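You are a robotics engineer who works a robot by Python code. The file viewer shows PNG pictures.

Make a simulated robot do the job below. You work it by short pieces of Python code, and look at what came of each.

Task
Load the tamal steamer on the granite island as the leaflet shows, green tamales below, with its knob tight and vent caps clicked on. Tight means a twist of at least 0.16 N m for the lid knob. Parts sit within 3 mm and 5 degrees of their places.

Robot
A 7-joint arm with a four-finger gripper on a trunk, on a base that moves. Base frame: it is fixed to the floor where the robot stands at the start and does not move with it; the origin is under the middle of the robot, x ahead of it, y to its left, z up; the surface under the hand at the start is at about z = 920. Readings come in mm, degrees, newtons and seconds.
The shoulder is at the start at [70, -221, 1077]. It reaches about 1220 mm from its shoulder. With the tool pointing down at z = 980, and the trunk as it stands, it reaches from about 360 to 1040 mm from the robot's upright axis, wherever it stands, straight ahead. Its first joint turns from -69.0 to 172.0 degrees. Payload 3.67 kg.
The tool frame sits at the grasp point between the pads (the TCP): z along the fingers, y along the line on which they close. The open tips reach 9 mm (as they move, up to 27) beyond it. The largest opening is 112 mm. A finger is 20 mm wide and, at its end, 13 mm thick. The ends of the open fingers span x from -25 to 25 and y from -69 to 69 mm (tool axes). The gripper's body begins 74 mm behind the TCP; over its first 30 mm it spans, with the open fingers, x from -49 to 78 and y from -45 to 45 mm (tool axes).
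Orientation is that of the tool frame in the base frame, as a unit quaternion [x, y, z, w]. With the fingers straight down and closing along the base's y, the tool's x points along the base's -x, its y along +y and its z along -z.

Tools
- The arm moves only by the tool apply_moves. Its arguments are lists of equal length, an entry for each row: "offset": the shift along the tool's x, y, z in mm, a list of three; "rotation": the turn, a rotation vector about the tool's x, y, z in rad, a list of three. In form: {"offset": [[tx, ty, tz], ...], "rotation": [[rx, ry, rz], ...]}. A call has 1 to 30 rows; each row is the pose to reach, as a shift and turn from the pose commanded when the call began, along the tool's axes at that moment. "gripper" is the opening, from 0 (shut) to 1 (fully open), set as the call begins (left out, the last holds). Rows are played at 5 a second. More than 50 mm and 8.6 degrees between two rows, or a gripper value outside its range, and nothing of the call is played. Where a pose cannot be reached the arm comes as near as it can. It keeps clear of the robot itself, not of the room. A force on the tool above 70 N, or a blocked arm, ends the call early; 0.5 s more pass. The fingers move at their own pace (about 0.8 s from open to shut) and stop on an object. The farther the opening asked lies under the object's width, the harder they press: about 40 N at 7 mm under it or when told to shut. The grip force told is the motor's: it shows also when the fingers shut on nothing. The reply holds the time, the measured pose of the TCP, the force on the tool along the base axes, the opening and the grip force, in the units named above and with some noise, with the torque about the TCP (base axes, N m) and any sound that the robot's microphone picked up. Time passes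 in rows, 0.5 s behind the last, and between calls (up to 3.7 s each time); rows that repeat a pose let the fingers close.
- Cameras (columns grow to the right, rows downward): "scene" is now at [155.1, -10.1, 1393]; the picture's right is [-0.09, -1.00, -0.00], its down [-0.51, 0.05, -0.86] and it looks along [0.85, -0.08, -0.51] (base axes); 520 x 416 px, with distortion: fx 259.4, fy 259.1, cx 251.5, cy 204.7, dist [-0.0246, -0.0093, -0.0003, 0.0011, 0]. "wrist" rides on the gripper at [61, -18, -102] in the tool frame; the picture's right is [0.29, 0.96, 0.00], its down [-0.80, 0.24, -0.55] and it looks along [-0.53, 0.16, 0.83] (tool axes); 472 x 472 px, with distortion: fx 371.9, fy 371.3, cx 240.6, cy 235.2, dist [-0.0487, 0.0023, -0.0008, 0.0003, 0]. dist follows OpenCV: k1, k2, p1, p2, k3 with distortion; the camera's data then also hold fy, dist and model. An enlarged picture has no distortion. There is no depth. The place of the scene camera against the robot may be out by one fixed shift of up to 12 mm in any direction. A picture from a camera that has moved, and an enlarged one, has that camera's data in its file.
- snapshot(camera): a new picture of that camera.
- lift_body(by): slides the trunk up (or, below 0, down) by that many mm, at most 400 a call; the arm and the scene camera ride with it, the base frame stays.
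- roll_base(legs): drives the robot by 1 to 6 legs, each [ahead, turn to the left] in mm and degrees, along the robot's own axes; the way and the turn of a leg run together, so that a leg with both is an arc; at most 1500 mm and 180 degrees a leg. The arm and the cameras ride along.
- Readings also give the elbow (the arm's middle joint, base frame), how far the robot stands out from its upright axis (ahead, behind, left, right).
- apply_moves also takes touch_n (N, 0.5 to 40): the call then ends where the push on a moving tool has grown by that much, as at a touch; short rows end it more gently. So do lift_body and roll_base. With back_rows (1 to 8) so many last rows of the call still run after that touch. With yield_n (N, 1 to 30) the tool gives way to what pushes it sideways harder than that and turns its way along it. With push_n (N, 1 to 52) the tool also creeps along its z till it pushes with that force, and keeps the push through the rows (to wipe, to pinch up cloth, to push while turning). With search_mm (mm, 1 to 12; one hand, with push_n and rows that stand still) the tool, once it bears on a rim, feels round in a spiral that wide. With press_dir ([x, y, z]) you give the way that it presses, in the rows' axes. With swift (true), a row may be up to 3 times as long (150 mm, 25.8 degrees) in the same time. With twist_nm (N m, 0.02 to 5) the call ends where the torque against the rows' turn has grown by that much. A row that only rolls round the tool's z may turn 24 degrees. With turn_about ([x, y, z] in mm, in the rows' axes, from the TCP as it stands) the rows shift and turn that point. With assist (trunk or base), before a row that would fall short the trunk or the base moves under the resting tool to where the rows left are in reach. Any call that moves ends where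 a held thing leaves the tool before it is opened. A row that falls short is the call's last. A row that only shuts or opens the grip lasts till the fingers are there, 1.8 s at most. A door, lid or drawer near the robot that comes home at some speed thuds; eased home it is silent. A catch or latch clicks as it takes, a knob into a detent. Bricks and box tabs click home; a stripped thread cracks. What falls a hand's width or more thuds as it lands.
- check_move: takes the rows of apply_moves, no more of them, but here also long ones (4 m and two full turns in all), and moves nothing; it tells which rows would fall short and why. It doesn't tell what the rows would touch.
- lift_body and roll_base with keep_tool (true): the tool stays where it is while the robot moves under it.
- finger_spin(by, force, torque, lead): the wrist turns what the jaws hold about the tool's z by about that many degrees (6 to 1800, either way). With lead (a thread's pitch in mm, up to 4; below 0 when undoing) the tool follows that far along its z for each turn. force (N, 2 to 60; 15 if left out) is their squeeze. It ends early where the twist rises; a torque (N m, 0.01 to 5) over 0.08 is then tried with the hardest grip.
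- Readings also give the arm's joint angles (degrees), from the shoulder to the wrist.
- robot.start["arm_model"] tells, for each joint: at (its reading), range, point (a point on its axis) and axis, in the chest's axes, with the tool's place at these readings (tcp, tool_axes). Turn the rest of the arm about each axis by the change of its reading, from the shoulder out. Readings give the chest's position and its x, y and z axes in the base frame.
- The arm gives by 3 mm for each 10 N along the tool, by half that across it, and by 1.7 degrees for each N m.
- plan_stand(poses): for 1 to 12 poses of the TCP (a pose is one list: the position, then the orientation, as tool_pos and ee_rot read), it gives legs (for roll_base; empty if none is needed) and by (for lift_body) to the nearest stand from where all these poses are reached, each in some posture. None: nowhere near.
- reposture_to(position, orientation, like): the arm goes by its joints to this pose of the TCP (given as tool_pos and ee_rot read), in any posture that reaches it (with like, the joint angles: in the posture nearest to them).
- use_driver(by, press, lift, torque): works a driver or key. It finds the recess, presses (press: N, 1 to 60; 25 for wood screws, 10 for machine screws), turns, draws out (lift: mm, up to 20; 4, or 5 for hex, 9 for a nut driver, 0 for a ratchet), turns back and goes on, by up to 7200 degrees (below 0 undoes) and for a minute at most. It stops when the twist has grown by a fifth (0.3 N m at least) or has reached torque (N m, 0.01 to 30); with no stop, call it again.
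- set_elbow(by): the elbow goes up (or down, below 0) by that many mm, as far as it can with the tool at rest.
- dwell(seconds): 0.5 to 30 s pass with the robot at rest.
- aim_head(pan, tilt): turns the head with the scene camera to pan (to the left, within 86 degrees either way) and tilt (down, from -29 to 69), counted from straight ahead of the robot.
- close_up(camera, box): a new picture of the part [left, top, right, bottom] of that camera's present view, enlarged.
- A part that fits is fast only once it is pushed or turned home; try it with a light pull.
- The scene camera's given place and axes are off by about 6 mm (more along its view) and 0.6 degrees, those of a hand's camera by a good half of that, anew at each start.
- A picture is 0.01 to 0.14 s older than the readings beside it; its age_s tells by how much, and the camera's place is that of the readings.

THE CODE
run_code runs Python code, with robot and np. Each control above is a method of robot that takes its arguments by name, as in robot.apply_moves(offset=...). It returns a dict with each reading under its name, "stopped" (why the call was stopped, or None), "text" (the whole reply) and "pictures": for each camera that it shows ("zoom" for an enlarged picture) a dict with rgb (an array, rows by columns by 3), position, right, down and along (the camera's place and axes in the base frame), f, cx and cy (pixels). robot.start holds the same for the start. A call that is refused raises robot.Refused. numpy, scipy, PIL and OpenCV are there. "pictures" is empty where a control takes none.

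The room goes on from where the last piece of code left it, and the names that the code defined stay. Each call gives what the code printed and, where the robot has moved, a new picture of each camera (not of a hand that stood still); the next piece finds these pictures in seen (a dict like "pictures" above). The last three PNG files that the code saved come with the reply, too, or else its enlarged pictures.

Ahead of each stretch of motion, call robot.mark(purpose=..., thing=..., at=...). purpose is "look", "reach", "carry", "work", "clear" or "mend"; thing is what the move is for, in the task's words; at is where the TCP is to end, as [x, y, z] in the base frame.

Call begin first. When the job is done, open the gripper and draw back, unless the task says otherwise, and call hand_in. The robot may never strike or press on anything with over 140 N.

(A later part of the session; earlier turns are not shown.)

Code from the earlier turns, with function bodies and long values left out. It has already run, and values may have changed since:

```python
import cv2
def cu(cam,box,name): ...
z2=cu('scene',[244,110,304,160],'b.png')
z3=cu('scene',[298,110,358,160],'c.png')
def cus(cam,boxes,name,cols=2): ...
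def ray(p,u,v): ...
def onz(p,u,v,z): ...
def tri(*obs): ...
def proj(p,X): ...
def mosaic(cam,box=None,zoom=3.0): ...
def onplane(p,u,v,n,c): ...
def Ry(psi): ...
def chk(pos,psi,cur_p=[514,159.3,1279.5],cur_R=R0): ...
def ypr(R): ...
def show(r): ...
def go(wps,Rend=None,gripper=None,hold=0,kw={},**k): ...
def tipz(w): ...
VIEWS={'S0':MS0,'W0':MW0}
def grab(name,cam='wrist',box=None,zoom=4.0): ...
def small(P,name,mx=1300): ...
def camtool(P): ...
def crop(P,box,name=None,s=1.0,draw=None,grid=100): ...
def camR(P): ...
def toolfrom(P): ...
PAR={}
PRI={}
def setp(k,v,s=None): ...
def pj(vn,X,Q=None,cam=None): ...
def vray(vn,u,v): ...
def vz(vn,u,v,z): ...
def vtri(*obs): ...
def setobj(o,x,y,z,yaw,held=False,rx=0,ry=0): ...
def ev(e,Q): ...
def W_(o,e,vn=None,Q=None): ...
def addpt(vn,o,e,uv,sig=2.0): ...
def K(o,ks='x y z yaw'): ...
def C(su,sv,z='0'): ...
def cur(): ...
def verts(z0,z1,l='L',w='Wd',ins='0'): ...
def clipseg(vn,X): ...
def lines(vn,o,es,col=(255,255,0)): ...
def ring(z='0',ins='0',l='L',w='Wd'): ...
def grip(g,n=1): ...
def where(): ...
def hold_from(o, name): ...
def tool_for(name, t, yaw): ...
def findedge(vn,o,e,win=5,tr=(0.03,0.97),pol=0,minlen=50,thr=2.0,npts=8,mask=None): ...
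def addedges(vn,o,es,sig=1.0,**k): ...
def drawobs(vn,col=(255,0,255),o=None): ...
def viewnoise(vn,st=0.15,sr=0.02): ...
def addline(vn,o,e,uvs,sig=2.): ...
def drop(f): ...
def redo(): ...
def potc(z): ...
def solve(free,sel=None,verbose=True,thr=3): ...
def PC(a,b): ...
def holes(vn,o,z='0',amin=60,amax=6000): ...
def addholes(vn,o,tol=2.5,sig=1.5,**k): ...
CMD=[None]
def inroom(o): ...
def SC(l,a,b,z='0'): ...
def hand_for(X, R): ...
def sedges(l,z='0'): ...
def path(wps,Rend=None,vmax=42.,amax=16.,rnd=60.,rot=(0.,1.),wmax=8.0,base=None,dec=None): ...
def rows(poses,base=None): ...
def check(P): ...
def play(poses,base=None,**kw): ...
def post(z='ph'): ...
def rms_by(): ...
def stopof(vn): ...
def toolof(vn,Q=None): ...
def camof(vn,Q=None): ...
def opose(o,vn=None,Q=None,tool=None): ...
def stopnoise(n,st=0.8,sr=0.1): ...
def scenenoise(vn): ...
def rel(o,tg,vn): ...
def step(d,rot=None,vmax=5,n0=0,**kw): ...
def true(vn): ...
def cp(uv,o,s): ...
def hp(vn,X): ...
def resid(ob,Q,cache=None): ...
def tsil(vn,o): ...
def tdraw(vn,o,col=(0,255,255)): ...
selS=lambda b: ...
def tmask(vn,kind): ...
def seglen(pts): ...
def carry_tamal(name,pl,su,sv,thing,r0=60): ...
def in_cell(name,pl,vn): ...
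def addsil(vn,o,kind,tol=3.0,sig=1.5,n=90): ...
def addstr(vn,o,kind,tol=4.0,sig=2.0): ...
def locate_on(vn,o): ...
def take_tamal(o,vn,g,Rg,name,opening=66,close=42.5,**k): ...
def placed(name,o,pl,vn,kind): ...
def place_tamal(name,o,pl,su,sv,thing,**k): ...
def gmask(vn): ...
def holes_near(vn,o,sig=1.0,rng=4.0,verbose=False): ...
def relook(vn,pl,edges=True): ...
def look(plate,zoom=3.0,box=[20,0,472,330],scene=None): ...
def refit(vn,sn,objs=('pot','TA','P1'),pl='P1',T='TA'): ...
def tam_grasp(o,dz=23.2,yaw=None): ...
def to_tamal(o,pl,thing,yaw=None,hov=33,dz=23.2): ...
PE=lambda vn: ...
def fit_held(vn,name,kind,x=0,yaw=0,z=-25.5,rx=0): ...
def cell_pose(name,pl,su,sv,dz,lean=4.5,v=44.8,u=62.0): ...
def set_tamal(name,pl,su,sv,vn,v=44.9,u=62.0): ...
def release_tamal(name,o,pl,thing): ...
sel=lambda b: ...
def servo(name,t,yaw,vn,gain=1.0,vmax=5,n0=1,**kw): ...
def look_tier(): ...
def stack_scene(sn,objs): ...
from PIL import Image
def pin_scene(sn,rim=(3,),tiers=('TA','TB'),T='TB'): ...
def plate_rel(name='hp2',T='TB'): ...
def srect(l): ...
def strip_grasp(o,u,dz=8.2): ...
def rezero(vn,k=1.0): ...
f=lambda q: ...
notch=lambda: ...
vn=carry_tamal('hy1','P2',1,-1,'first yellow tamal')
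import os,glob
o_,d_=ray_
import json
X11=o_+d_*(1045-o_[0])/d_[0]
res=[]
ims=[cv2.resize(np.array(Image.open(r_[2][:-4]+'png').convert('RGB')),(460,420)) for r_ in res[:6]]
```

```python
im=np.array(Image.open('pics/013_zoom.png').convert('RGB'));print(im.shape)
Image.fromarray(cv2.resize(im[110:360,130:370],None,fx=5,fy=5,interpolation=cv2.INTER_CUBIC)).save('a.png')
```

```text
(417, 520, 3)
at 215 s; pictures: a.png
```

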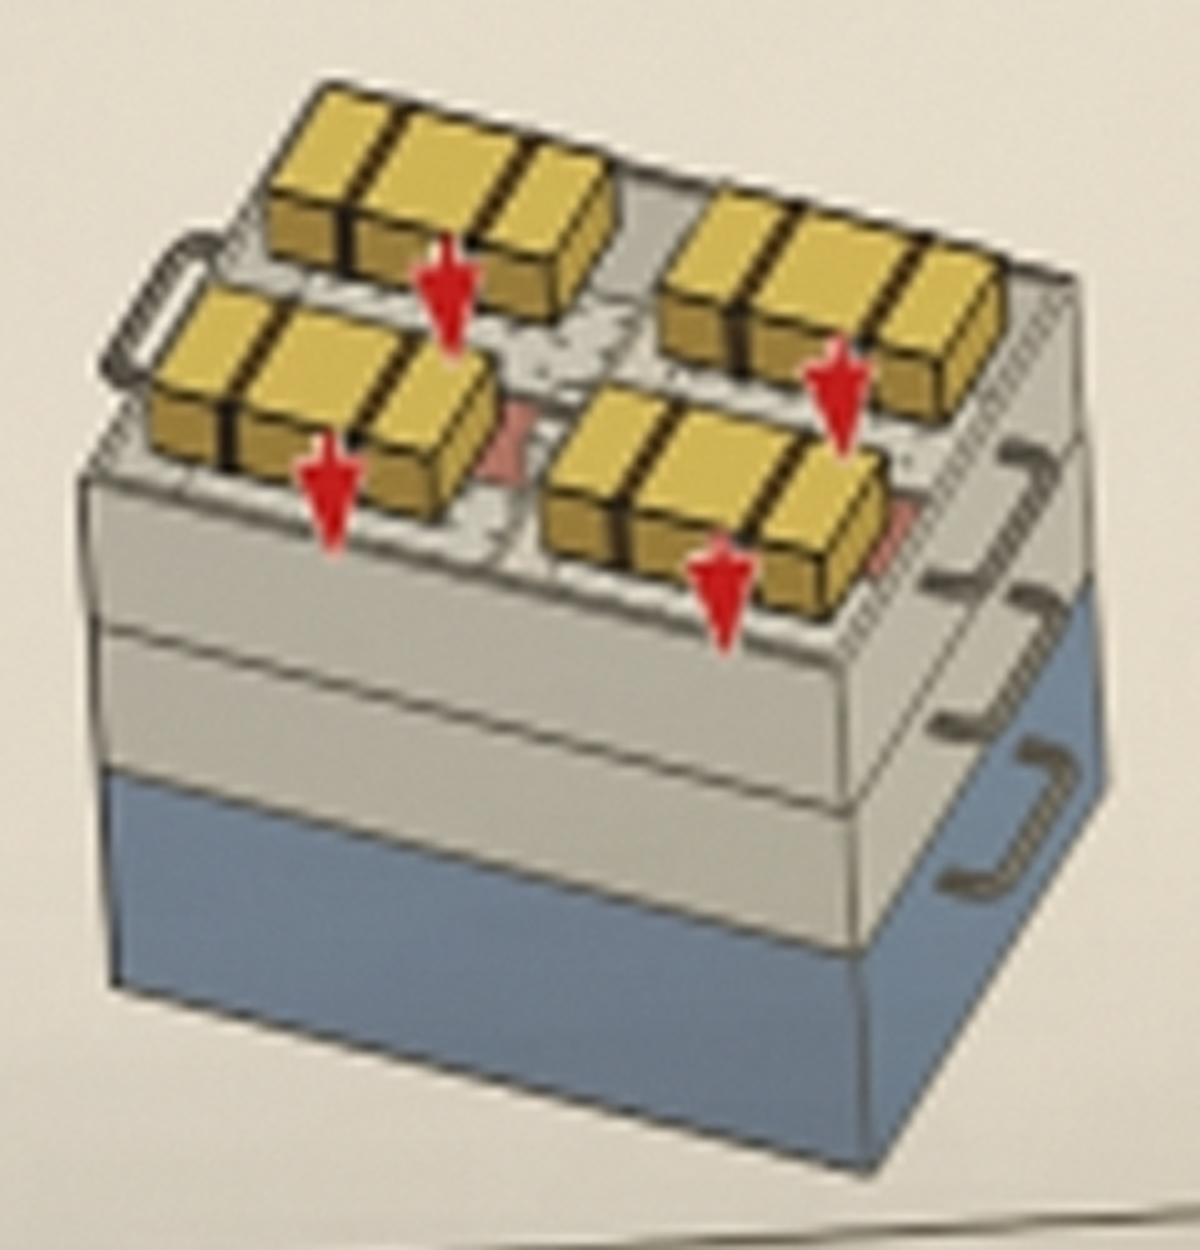

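```python
vn,q=set_tamal('hy1','P2',1,-1,vn,v=44.9)
crop(VIEWS[vn],[0,0,2000,2000],'a.png',0.75,tdraw(vn,'hy1')+drawobs(vn))
```

```text
hy1 on plate (u,v,z) [ 63.94 -44.36  31.18] [-179.92   -0.08   -4.48]
t 215.6 pos [ 706.2   22.5 1109.3] yaw/ty/tx [-88.12  -4.45   0.32] F [0.1, -0.1, -1.1] T [0.01, 0.0, -0.03] w 48.0 gf 24.0 stopped None
    joint angles: [137.4, 19.6, 56.6, 98.4, -50.6, -72.2, 148.2] | joints allow a turn about the tool's z of: [70.0, -330.0] | chest position: [0.4, 1.1, 1077.5]
    at [ 704.8    22.97 1107.3 ] [-87.98  -4.4    0.16]  off aim [ 1.59 -0.03 -0.02]  meas-cmd [ 1.59 -0.03 -0.02] [0.14 0.09 0.02]
W70 holes 28 hand correction [-1.54  1.62 -0.61 -0.09 -0.    0.16] [('P2', 0.5), ('TB', 1.6), ('TB', 0.5), ('TB', 1.2), ('TB', 0.7)]
hy1 on plate (u,v,z) [ 61.55 -45.5   16.2 ] [-179.89   -0.01   -4.5 ]
t 216.7 pos [ 704.4   23.8 1108.3] yaw/ty/tx [-88.12  -4.45   0.32] F [0.2, -0.4, -0.6] T [0.0, 0.02, -0.04] w 48.0 gf 23.8 stopped stopped in row 2: the force on the tool changed by as much as was asked; the commanded pose now lies on the row's line, as far along as the tool got
    joint angles: [137.5, 19.6, 56.5, 98.5, -50.5, -72.0, 148.2] | joints allow a turn about the tool's z of: [70.0, -330.0] | chest position: [0.2, 1.3, 1077.5] | stopped in row 2: the force on the tool changed by as much as was asked; the commanded pose now lies on the row's line, as far along as the tool got
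    at [ 702.82   24.67 1106.  ] [-87.94  -4.39   0.15]  off aim [0.09 1.68 2.29]  meas-cmd [0.09 1.68 0.  ] [0.19 0.11 0.01]
W71 holes 25 hand correction [-0.12  0.2  -0.41 -0.05 -0.01  0.11] [('P2', 0.5), ('TB', 1.3), ('TB', 0.4), ('TB', 1.1), ('TB', 0.4)]
hy1 on plate (u,v,z) [ 61.85 -44.94  15.1 ] [-179.9    -0.04   -4.49]
true [ 702.7    24.88 1105.59] [-87.83  -4.4    0.11] true-cmd [-0.03  1.89 -0.41] [ 0.3   0.1  -0.04]
a.png origin 0 0 scale 0.75 (938, 1106, 3)
at 217 s; pictures: scene, wrist, a.png
```

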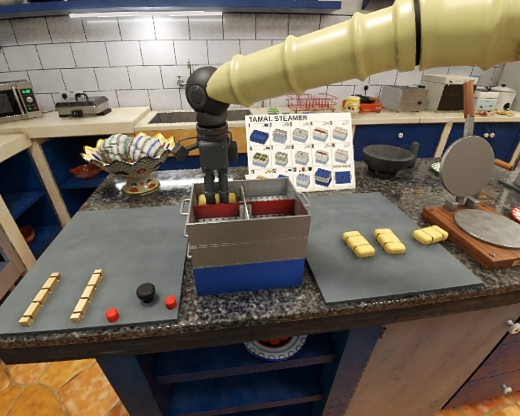

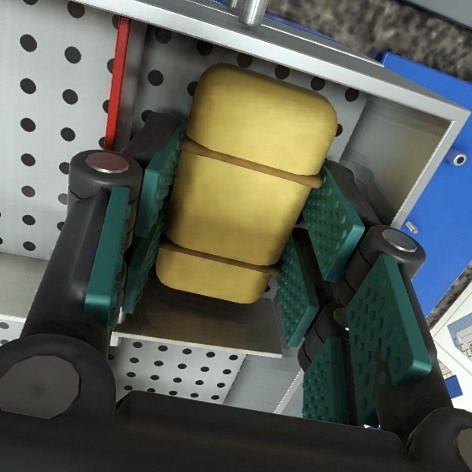

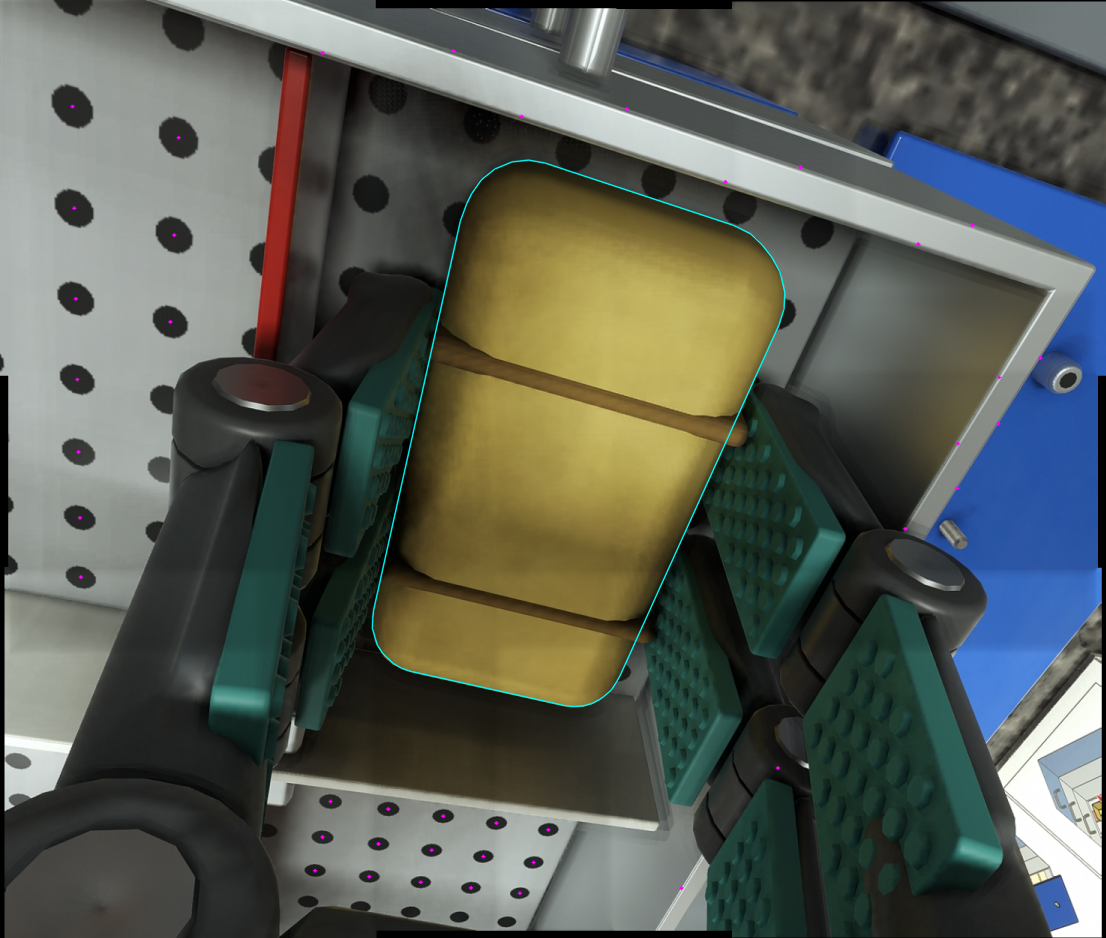

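```python
def release_y(name,o,pl,thing,w=51.6):
    robot.mark(purpose='clear',thing=thing,at=(CMD[0][0]+[0,0,60]).tolist());grip(w/112)
    vn=look(pl,zoom=3,box=[0,0,472,400]);placed(name,o,pl,vn,name[1]);true(vn)
    crop(VIEWS[vn],[0,0,2000,2000],'a.png',0.75,tdraw(vn,o)+drawobs(vn)+lines(vn,'R2',sedges('RL'),(0,255,0)));return vn
vn=release_y('hy1','Y1','P2','first yellow tamal')
```

```text
t 217.3 pos [ 704.9   23.4 1108. ] yaw/ty/tx [-88.12  -4.45   0.32] F [0.4, 0.0, -0.4] T [0.0, 0.03, 0.01] w 51.6 gf 0.3 stopped None
    mean force: [-0.43, 0.1, -0.43] | joint angles: [137.5, 19.6, 56.5, 98.5, -50.5, -72.0, 148.2] | joints allow a turn about the tool's z of: [70.0, -330.0] | chest position: [0.3, 1.3, 1077.6]
W72 holes 27 hand correction [-0.64  0.21 -0.15 -0.01 -0.02  0.04] [('P2', 0.5), ('TB', 1.5), ('TB', 0.4)]
Y1 on plate (u,v,z) [ 62.03 -44.84  12.9 ] [-179.56    0.     -0.  ]
true [ 702.65   24.54 1105.61] [-87.9   -4.39   0.18] true-cmd [-0.08  1.55 -0.39] [0.23 0.1  0.03]
a.png origin 0 0 scale 0.75 (938, 1106, 3)
at 217 s; pictures: scene, wrist, a.png
```

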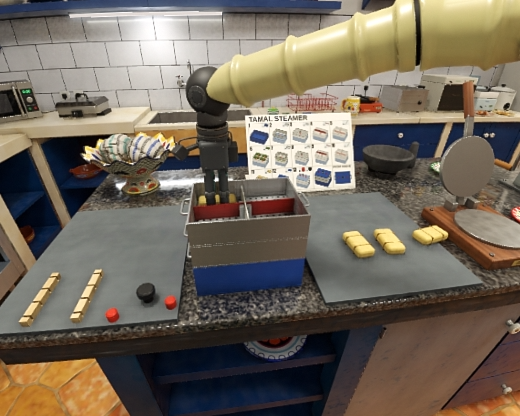

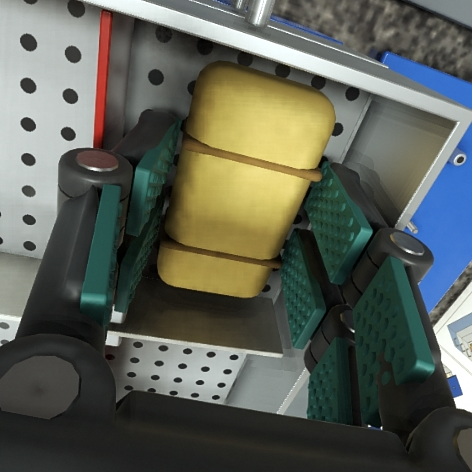

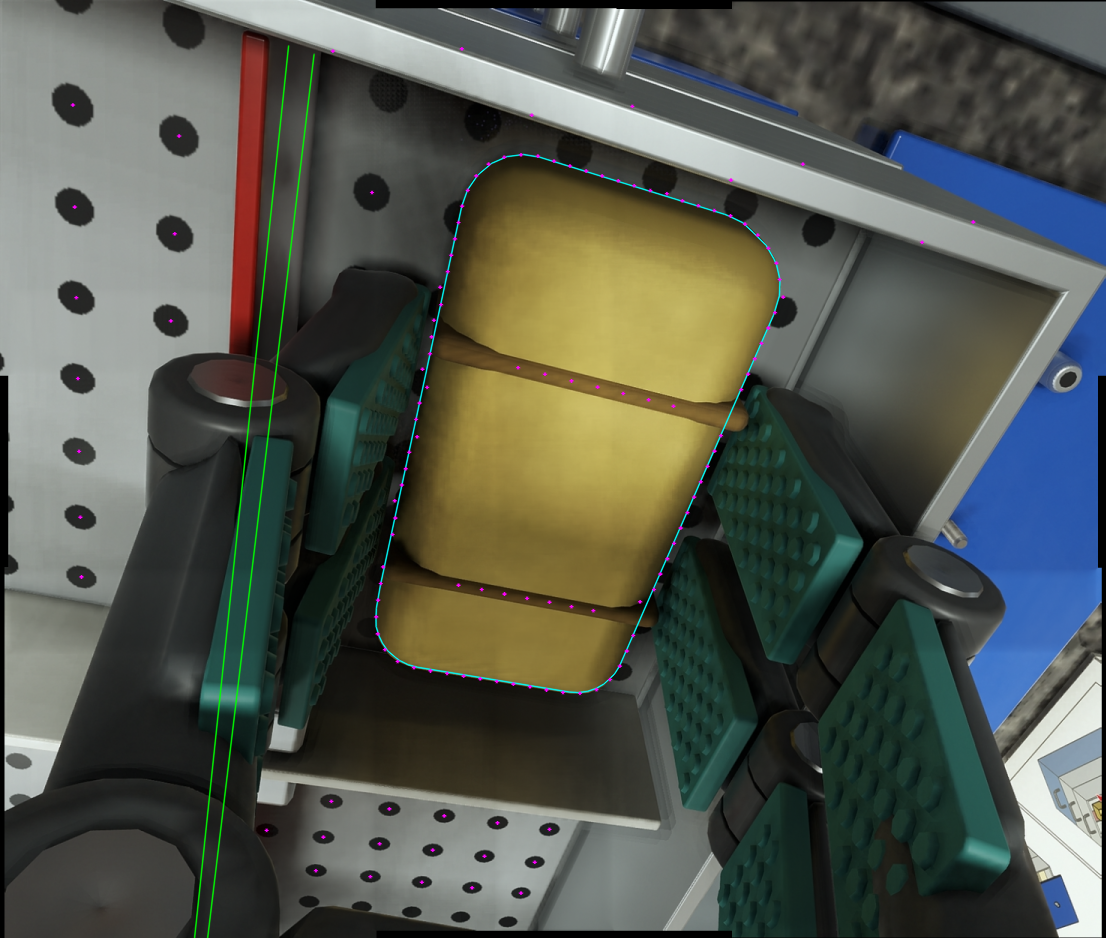

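```python
rezero(vn,0.5)
vn,g,Rg=to_tamal('y2','P2','second yellow tamal',dz=26.0,hov=31)
pt,_=locate_on(vn,'y2');print(g-pt)
sn='S'+vn[1:];grab(sn,'scene',[165,170,400,300],6.0);scenenoise(sn)
crop(VIEWS[vn],[0,0,2000,2000],'a.png',0.6,tdraw(vn,'y2')+drawobs(vn))
crop(VIEWS[sn],[60,0,960,500],'b.png',1.5,lines(sn,'TB',ring()+ring('0','tw'),(0,255,255))+lines(sn,'R2',sedges('RL'),(0,255,0))+lines(sn,'WS2',sedges('SL'))+tdraw(sn,'Y1'))
```

```text
22 rows: every row is in reach
t 222.0 pos [ 683.4 -344.9 1001.8] yaw/ty/tx [ 7.11 -0.22  0.13] F [0.5, 0.2, 0.6] T [0.0, 0.01, 0.0] w 51.6 gf 0.1 stopped None
    joint angles: [127.8, 59.3, 58.6, 109.0, -72.1, -86.0, 36.8] | joints allow a turn about the tool's z of: [140.0, -210.0] | chest position: [0.5, -1.4, 1079.7]
    at [ 683.69 -345.24 1000.95] [ 7.2  -0.31  0.09]  off aim [ 1.92 -2.56  0.26]  meas-cmd [ 1.92 -2.56  0.26] [ 0.24 -0.31  0.09]
elbow [313.6, -652.3, 1247.8]
true [ 680.3 -344.7 1000.1] [ 7.17 -0.28  0.08] true-cmd [-1.48 -2.03 -0.59] [ 0.2  -0.28  0.08]
[  1.48   2.03 -30.41]
a.png origin 0 0 scale 0.6 (751, 884, 3)
b.png origin 60 0 scale 1.5 (750, 1350, 3)
at 222 s; pictures: scene, wrist, a.png, b.png
```

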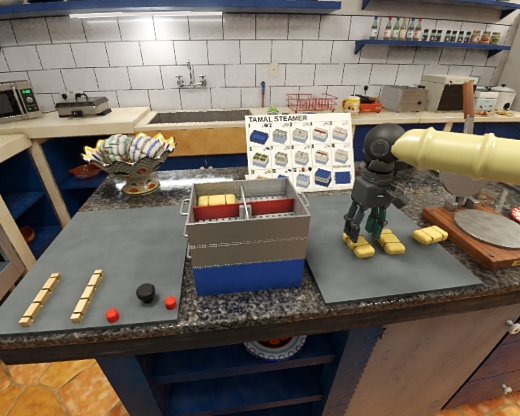

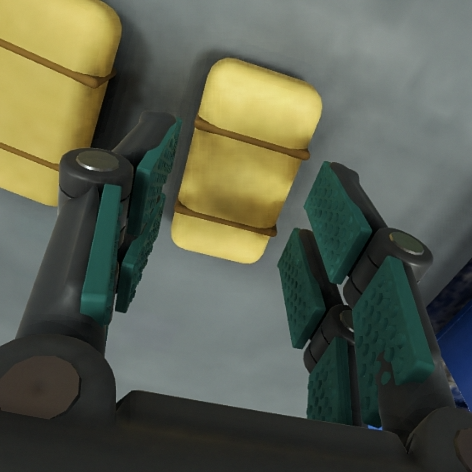

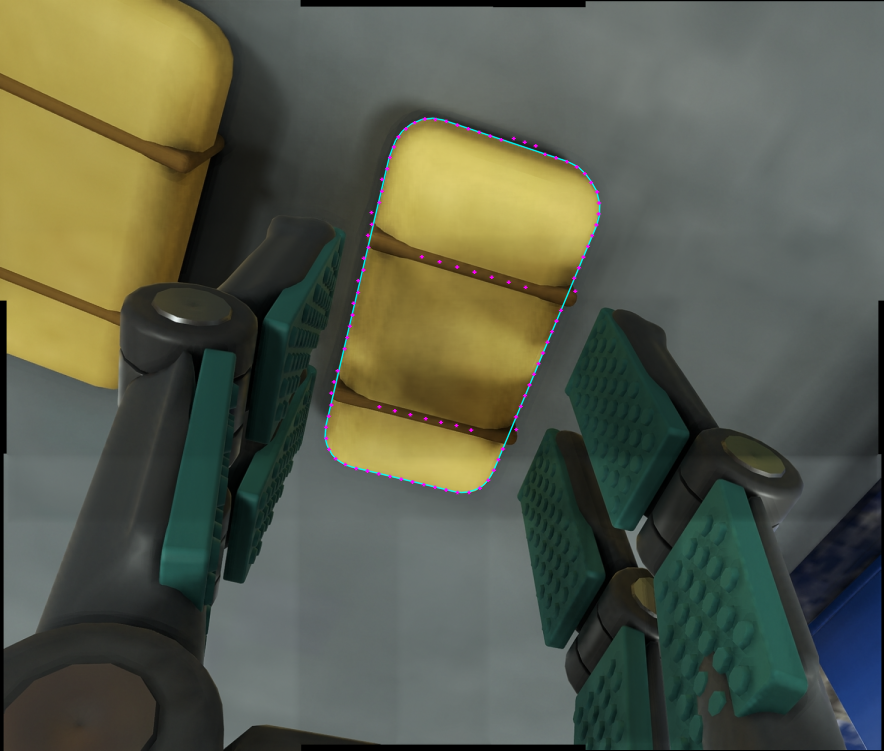

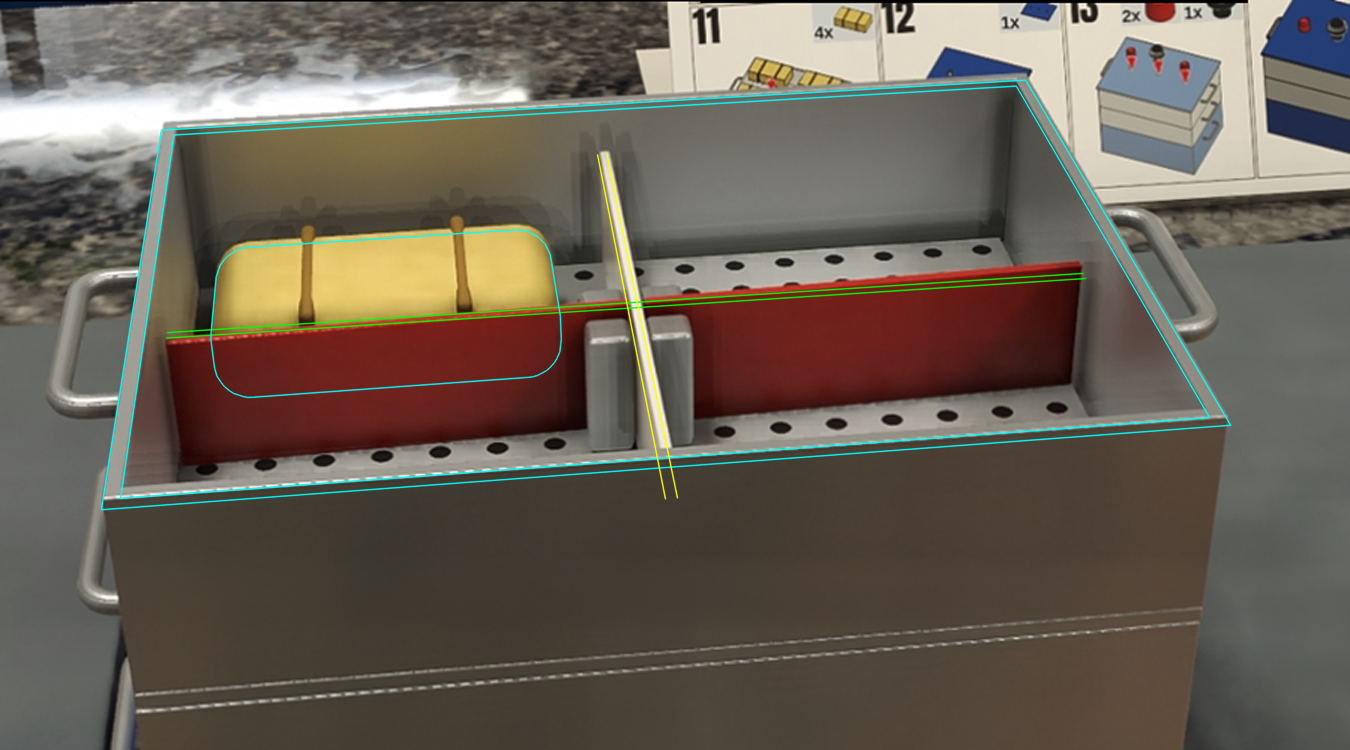

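```python
def restack(sn,tams=(),plate=True):
    kss=[f'{sn}.d{i}' for i in range(6)];drop(lambda b:b['vn']==sn)
    for k,v in zip(kss,[-0.2,0.7,-0.6,-0.03,-0.01,0.01]):setp(k,v,0.8 if k[-1] in'012' else 0.02)
    for win in(6,3):
        addedges(sn,'pot',[ring('-Hp')[3],ring()[3]]+verts('0','-Hp')[::3],win=win,minlen=80,tr=(0.1,0.97))
        solve(kss,lambda b:b['vn']==sn and b['o']=='pot',verbose=win<4)
    print('scene',[round(PAR[k],2) for k in kss])
    for k in K('TA'):PRI[k]=(PAR[k],dict(x=1,y=1,z=0.1,w=0.4)[k[-1]])
    addedges(sn,'TA',verts('0','-Ht')[::3],win=5,minlen=60,tr=(0.15,0.9));addedges(sn,'TA',[ring()[3]],win=3,minlen=100,tr=(0.1,0.9))
    solve(K('TA'),lambda b:b['vn']==sn and b['o']=='TA',verbose=False);rel('TA','pot',sn)
    for k in K('TB'):PRI[k]=(PAR[k],dict(x=2,y=2,z=0.1,w=0.7)[k[-1]])
    for win in(8,3):
        addedges(sn,'TB',verts('0','-Ht')[::3],win=5,minlen=60,tr=(0.15,0.9))
        addedges(sn,'TB',[ring()[i] for i in(0,2)]+[ring('0','tw')[i] for i in(0,2)],win=min(win,5),minlen=100,tr=(0.1,0.9))
        addedges(sn,'TB',[ring()[3]],win=win,minlen=100,tr=(0.1,0.9),pol=0)
        solve(K('TB'),lambda b:b['vn']==sn and b['o']=='TB',verbose=win<4)
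    rel('TB','pot',sn)
    if plate and holes_near(sn,'P2',rng=4,verbose=True)>4:
        for k in K('P2'):PRI[k]=(PAR[k],dict(x=1.5,y=1.5,z=0.1,w=0.5)[k[-1]])
        solve(K('P2'),lambda b:b['vn']==sn and b['o']=='P2',verbose=False);rel('P2','pot',sn);rel('P2','TB',sn)
old={k:PAR[k] for o in('TA','TB','P2') for k in K(o)};print(old)
restack(sn)
crop(VIEWS[sn],[60,0,960,850],'b.png',1.4,drawobs(sn))
```

```text
{'TA.x': 661.7452491462301, 'TA.y': -38.22833825220218, 'TA.z': 1058.4464364105559, 'TA.yaw': 92.367659461845, 'TB.x': 662.6289818030517, 'TB.y': -38.5020352136828, 'TB.z': 1114.030897648503, 'TB.yaw': 92.07095857552747, 'P2.x': 662.5833675966978, 'P2.y': -37.98339739179868, 'P2.z': 1065.5405383661216, 'P2.yaw': 91.8671779025259}

n 4 rms 0.93
scene [-0.03, 1.02, -0.74, -0.03, -0.01, 0.01]
TA minus pot [-0.12 -0.14 55.46] [ 0.17  0.   -0.  ]
TB.x=663.66±0.21  TB.y=-38.45±0.08  TB.z=1114.01±0.09  TB.yaw=91.92±0.09
n 7 rms 0.35
TB minus pot [  1.41  -0.74 111.04] [-0.05  0.   -0.  ]
S73 P2 holes 17
P2 minus pot [ 0.2  -0.1  62.56] [-0.09  0.   -0.  ]
P2 minus TB [ -1.2    0.64 -48.48] [-0.04  0.   -0.  ]
b.png origin 60 0 scale 1.4 (1113, 1260, 3)
at 222 s; pictures: b.png
```

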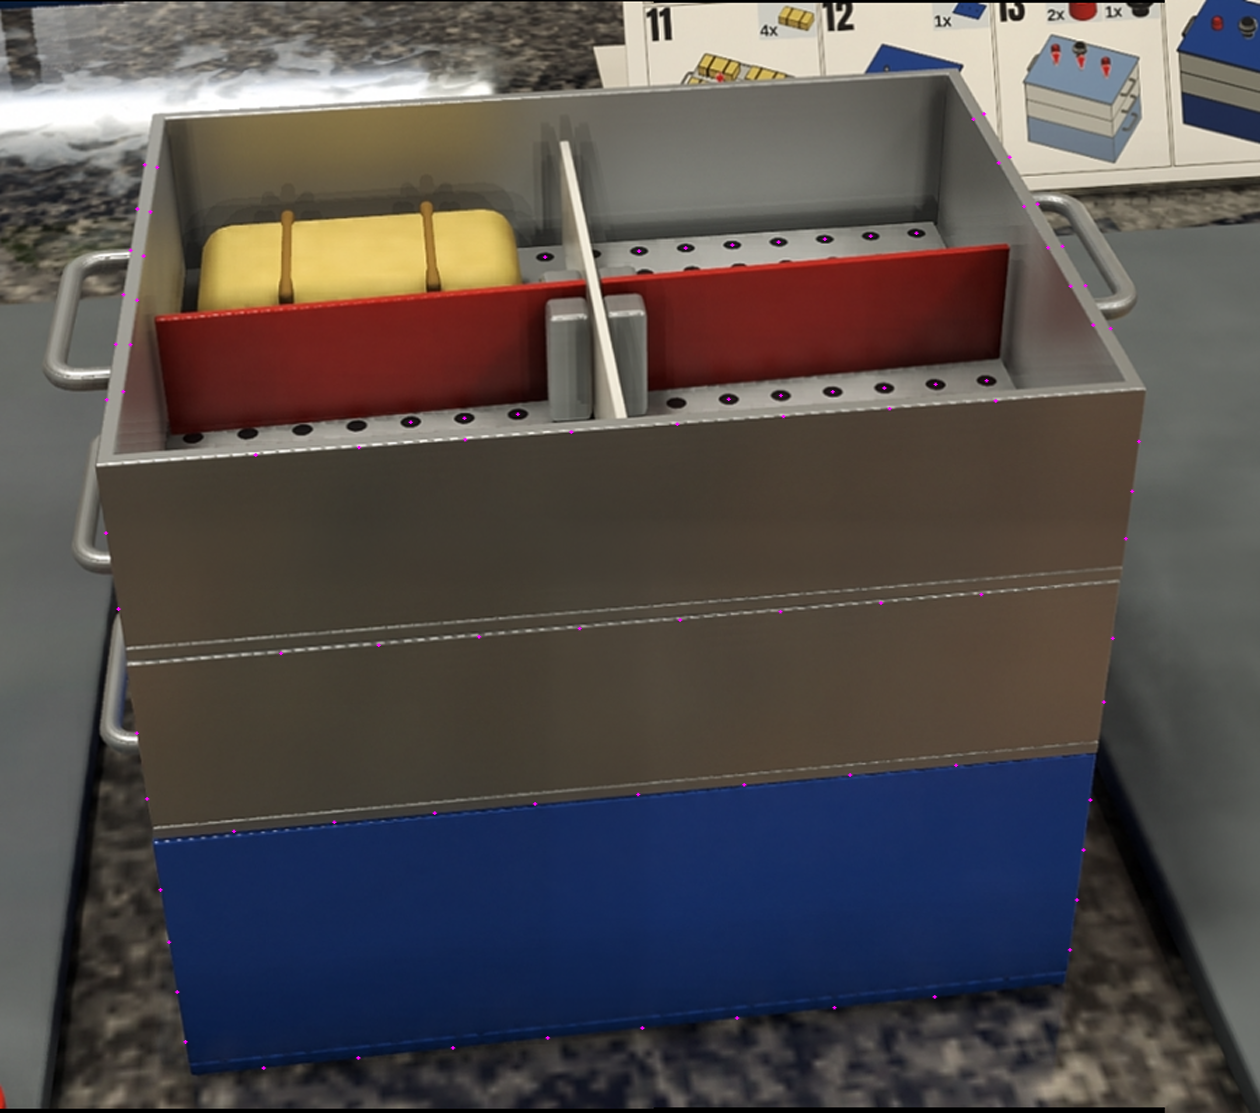

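```python
vn,r=take_tamal('y2',vn,g,Rg,'hy2',close=45.3,z=-27)
crop(VIEWS[vn],[0,0,2000,2000],'a.png',0.85,tdraw(vn,'hy2')+drawobs(vn))
```

```text
true [ 680.35 -344.71 1000.05] [ 7.19 -0.29  0.09] true-cmd [-1.42 -2.03 -0.64] [ 0.22 -0.29  0.09]
step [  1.     1.42 -30.55]
t 223.2 pos [ 684.9 -342.   971.4] yaw/ty/tx [ 7.11 -0.22  0.13] F [-0.4, -0.3, -0.1] T [0.0, 0.0, 0.0] w 66.1 gf 0.2 stopped None
    joint angles: [126.0, 59.2, 57.7, 109.7, -73.6, -83.7, 37.4] | joints allow a turn about the tool's z of: [210.0, -210.0] | chest position: [-0.1, -0.7, 1076.5]
    at [ 684.46 -342.09  970.71] [ 7.17 -0.17  0.08]  off aim [ 1.68 -0.83  0.57]  meas-cmd [ 1.68 -0.83  0.57] [ 0.21 -0.17  0.08]
t 223.8 pos [ 684.8 -342.5  970. ] yaw/ty/tx [ 7.11 -0.21  0.24] F [-0.9, -0.8, 0.8] T [-0.08, -0.01, 0.02] w 48.3 gf 11.9 stopped None
    mean force: [-0.24, -0.07, 0.35] | joint angles: [126.1, 59.3, 57.7, 109.8, -73.6, -83.6, 37.4] | joints allow a turn about the tool's z of: [210.0, -210.0] | chest position: [-0.2, -0.6, 1076.5]
hy2.x=0.46±0.10  hy2.y=0.92±0.07  hy2.z=-26.03±0.18  hy2.yaw=-0.04±0.12  hy2.rx=-0.06±0.51  hy2.ry=0.08±0.20
n 3 rms 6.78
a.png origin 0 0 scale 0.85 (892, 898, 3)
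at 224 s; pictures: scene, wrist, a.png
```

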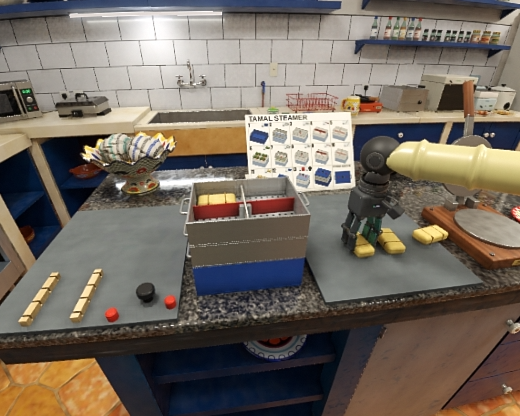

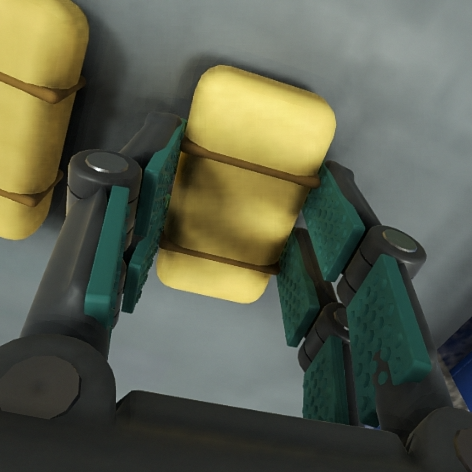

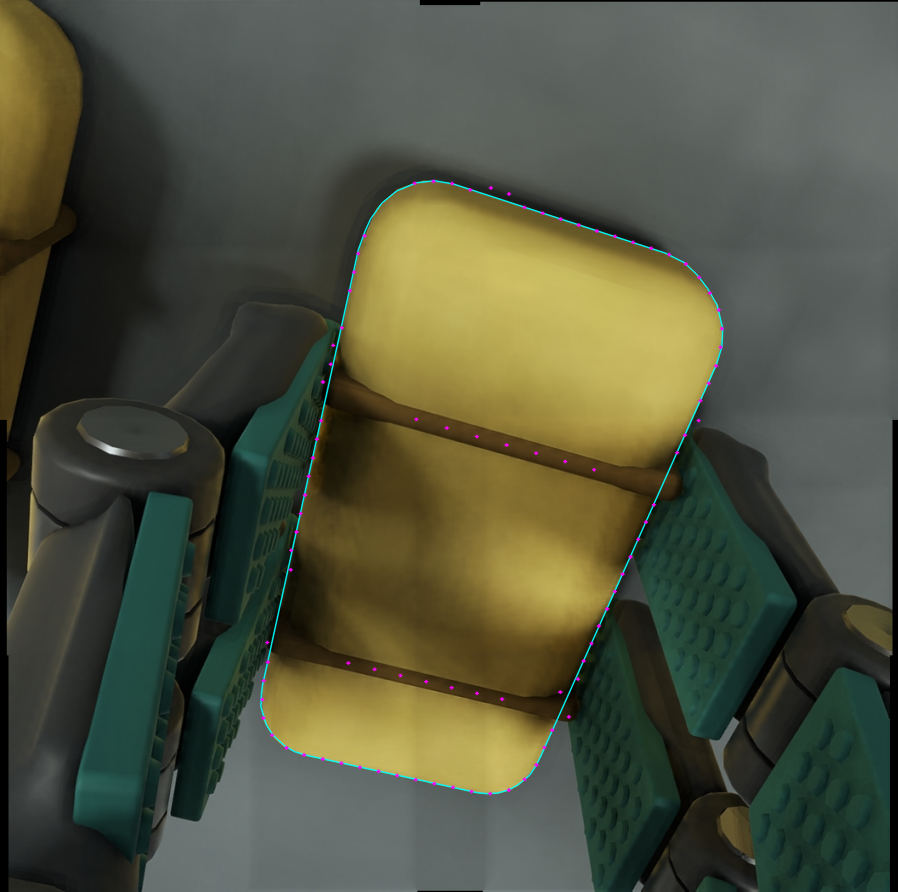

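```python
def carry_y(name,pl,su,sv,thing,v=45.5,r0=60,hov=18):
    pT,RT=cell_pose(name,pl,su,sv,hov,v=v);p0=CMD[0][0];zt=PAR[pl+'.z']+126
    pts=[p0,np.array([p0[0],p0[1],zt]),np.array([pT[0],pT[1],zt]),pT];S=seglen(pts)
    P=path(pts[1:],RT,vmax=42,amax=10,rnd=[r0,28],rot=(70/S[-1],(S[2]-25)/(S[-1]-30)),wmax=8.4,dec=7)
    if not check(P):return None
    robot.mark(purpose='carry',thing=thing,at=(pT-[0,0,hov-2]).tolist());play(P)
    vn=look(pl,zoom=3,box=[0,0,472,400]);true(vn)
    fit_held(vn,name,'y',x=PAR[name+'.x'],z=PAR[name+'.z']);q=in_cell(name,pl,vn)
    crop(VIEWS[vn],[0,0,2000,2000],'a.png',0.75,tdraw(vn,name)+drawobs(vn)+lines(vn,'R2',sedges('RL'),(0,255,0)));return vn
PAR['R2.x'],PAR['R2.y'],PAR['R2.yaw']=PAR['P2.x'],PAR['P2.y'],PAR['P2.yaw']
vn=carry_y('hy2','P2',-1,-1,'second yellow tamal',v=45.7)
```

```text
24 rows: every row is in reach
t 229.1 pos [ 709.9  -99.4 1125.2] yaw/ty/tx [-87.64  -4.45   0.34] F [0.5, 0.1, -0.8] T [0.0, 0.01, 0.0] w 48.3 gf 12.2 stopped None
    joint angles: [138.9, 31.6, 55.4, 101.9, -54.6, -76.8, 142.3] | joints allow a turn about the tool's z of: [80.0, -320.0] | chest position: [-0.5, -0.0, 1076.6]
    at [ 709.13  -98.4  1123.61] [-87.72  -4.43   0.18]  off aim [ 1.93 -0.49  1.31]  meas-cmd [ 1.93 -0.49  1.31] [0.39 0.07 0.04]
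W75 holes 18 hand correction [-2.06  1.58  0.1   0.06 -0.    0.01] [('P2', 0.8), ('TB', 1.3), ('TB', 1.3), ('TB', 2.6), ('TB', 1.7)]
true [ 707.07  -96.82 1123.71] [-87.71  -4.43   0.25] true-cmd [-0.13  1.09  1.4 ] [0.4  0.07 0.1 ]
hy2.x=0.43±0.10  hy2.y=0.75±0.06  hy2.z=-25.92±0.17  hy2.yaw=-0.05±0.12  hy2.rx=0.14±0.52  hy2.ry=0.12±0.20
n 3 rms 5.16
hy2 on plate (u,v,z) [-60.82 -45.41  32.39] [-179.66   -0.22   -4.57]
a.png origin 0 0 scale 0.75 (938, 1106, 3)
at 229 s; pictures: scene, wrist, a.png
```

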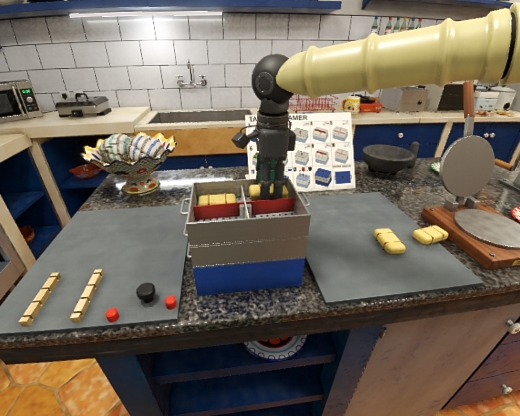

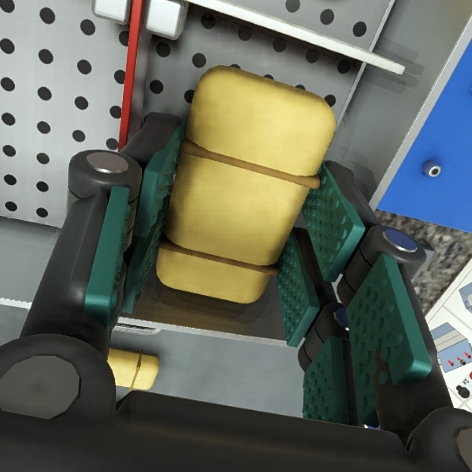

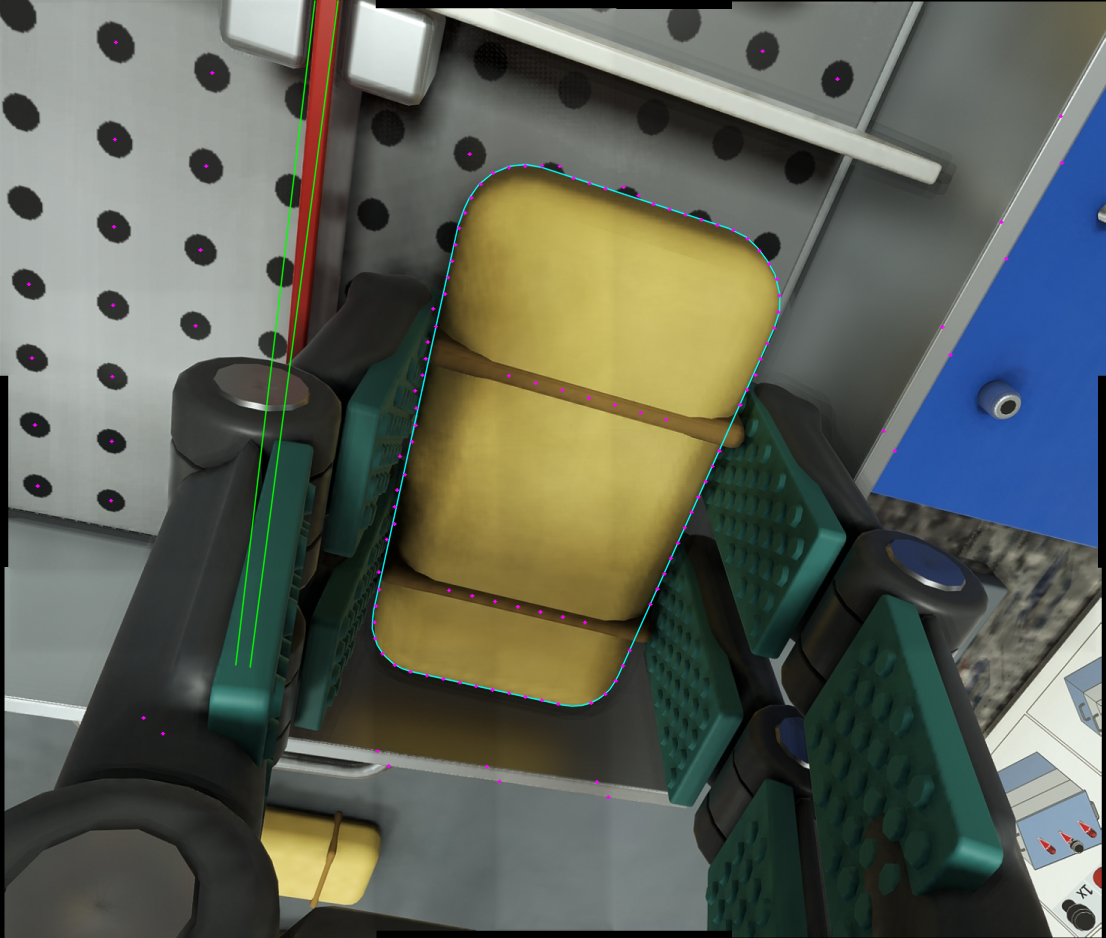

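```python
def lower_y(name,pl,su,sv,vn,v=45.5,u=62.0,z=16.0):
    q=in_cell(name,pl,vn);_,R2=opose(pl)
    step(R2@np.array([su*u-q[0],sv*v-q[1],-(q[2]-z)]),n0=1,vmax=4.5,touch_n=3)
    vn=look(pl,zoom=3,box=[0,0,472,400]);q=in_cell(name,pl,vn);true(vn)
    crop(VIEWS[vn],[0,0,2000,2000],'a.png',0.75,tdraw(vn,name)+drawobs(vn)+lines(vn,'R2',sedges('RL'),(0,255,0)));return vn,q
vn,q=lower_y('hy2','P2',-1,-1,vn)
```

```text
hy2 on plate (u,v,z) [-60.82 -45.41  32.39] [-179.66   -0.22   -4.57]
t 230.7 pos [ 708.2  -99.5 1107.4] yaw/ty/tx [-87.64  -4.54   0.09] F [0.8, 0.3, 0.4] T [-0.1, 0.03, 0.02] w 48.3 gf 12.5 stopped stopped in row 4: the force on the tool changed by as much as was asked; the commanded pose now lies on the row's line, as far along as the tool got
    joint angles: [138.0, 31.8, 55.0, 102.9, -55.7, -75.6, 143.0] | joints allow a turn about the tool's z of: [80.0, -320.0] | chest position: [0.8, -0.3, 1078.0] | stopped in row 4: the force on the tool changed by as much as was asked; the commanded pose now lies on the row's line, as far along as the tool got
    at [ 707.96  -99.4  1106.63] [-87.71  -4.44   0.18]  off aim [ 0.63 -0.32  0.71]  meas-cmd [ 0.63 -0.32  0.  ] [0.4  0.05 0.03]
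W76 holes 12 hand correction [-1.07  1.25 -0.15  0.08 -0.01  0.04] [('P2', 0.8), ('TB', 3.7), ('TB', 2.1), ('TB', 0.8), ('TB', 0.4)]
hy2 on plate (u,v,z) [-62.14 -45.19  15.16] [-179.61   -0.23   -4.59]
true [ 706.89  -98.15 1106.47] [-87.66  -4.45   0.26] true-cmd [-0.44  0.94 -0.15] [0.45 0.05 0.11]
a.png origin 0 0 scale 0.75 (938, 1106, 3)
at 231 s; pictures: scene, wrist, a.png
```

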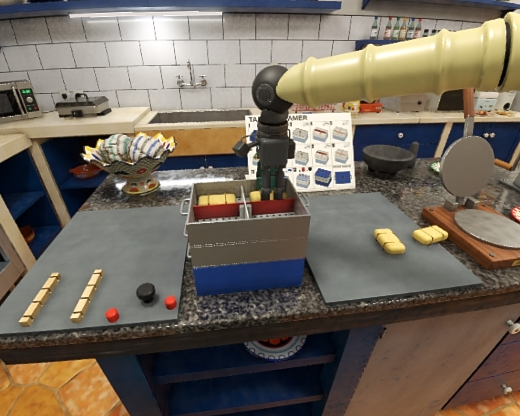

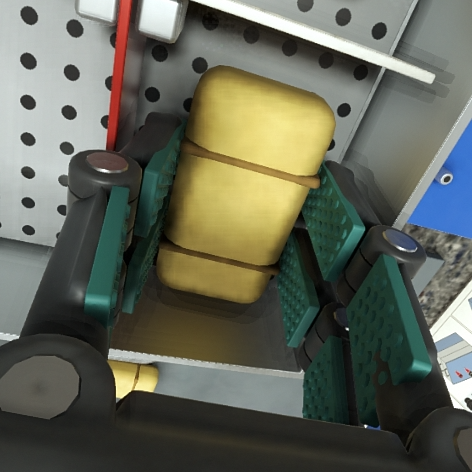

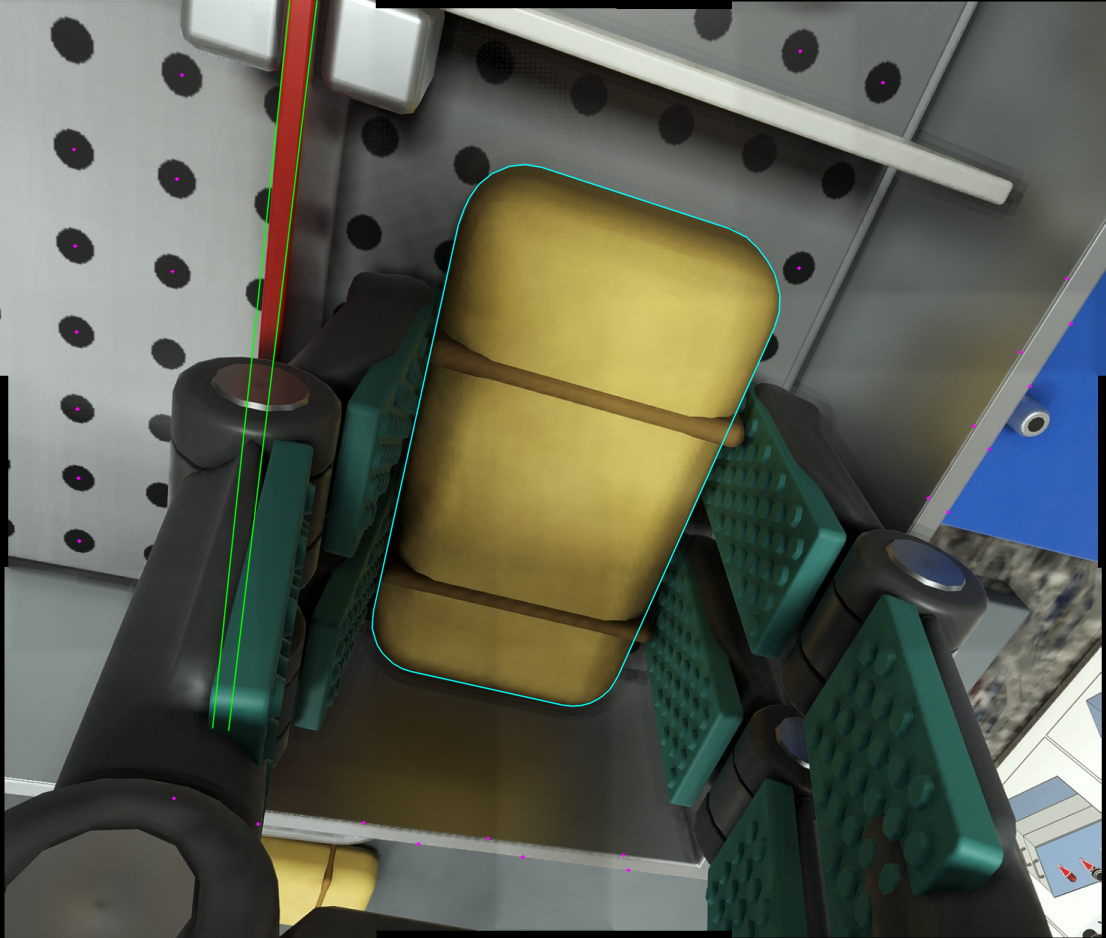

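```python
vn=release_y('hy2','Y2','P2','second yellow tamal',w=51.5)
```

```text
t 231.6 pos [ 707.8  -99.3 1107.8] yaw/ty/tx [-87.64  -4.53   0.26] F [0.8, -0.3, 0.6] T [-0.03, -0.04, -0.01] w 51.5 gf 0.0 stopped None
    mean force: [-0.06, 0.26, -0.05] | joint angles: [138.1, 31.7, 55.0, 102.9, -55.6, -75.6, 143.0] | joints allow a turn about the tool's z of: [80.0, -320.0] | chest position: [0.8, -0.4, 1078.0]
W77 holes 14 hand correction [-1.59  0.89 -0.41  0.1  -0.   -0.13] [('P2', 0.8), ('TB', 3.8), ('TB', 2.3), ('TB', 1.0), ('TB', 0.6)]
Y2 on plate (u,v,z) [-62.62 -45.03  12.9 ] [-179.69    0.     -0.  ]
true [ 705.96  -98.16 1106.58] [-87.83  -4.44   0.3 ] true-cmd [-1.37  0.93 -0.05] [0.28 0.06 0.15]
a.png origin 0 0 scale 0.75 (938, 1106, 3)
at 232 s; pictures: scene, wrist, a.png
```

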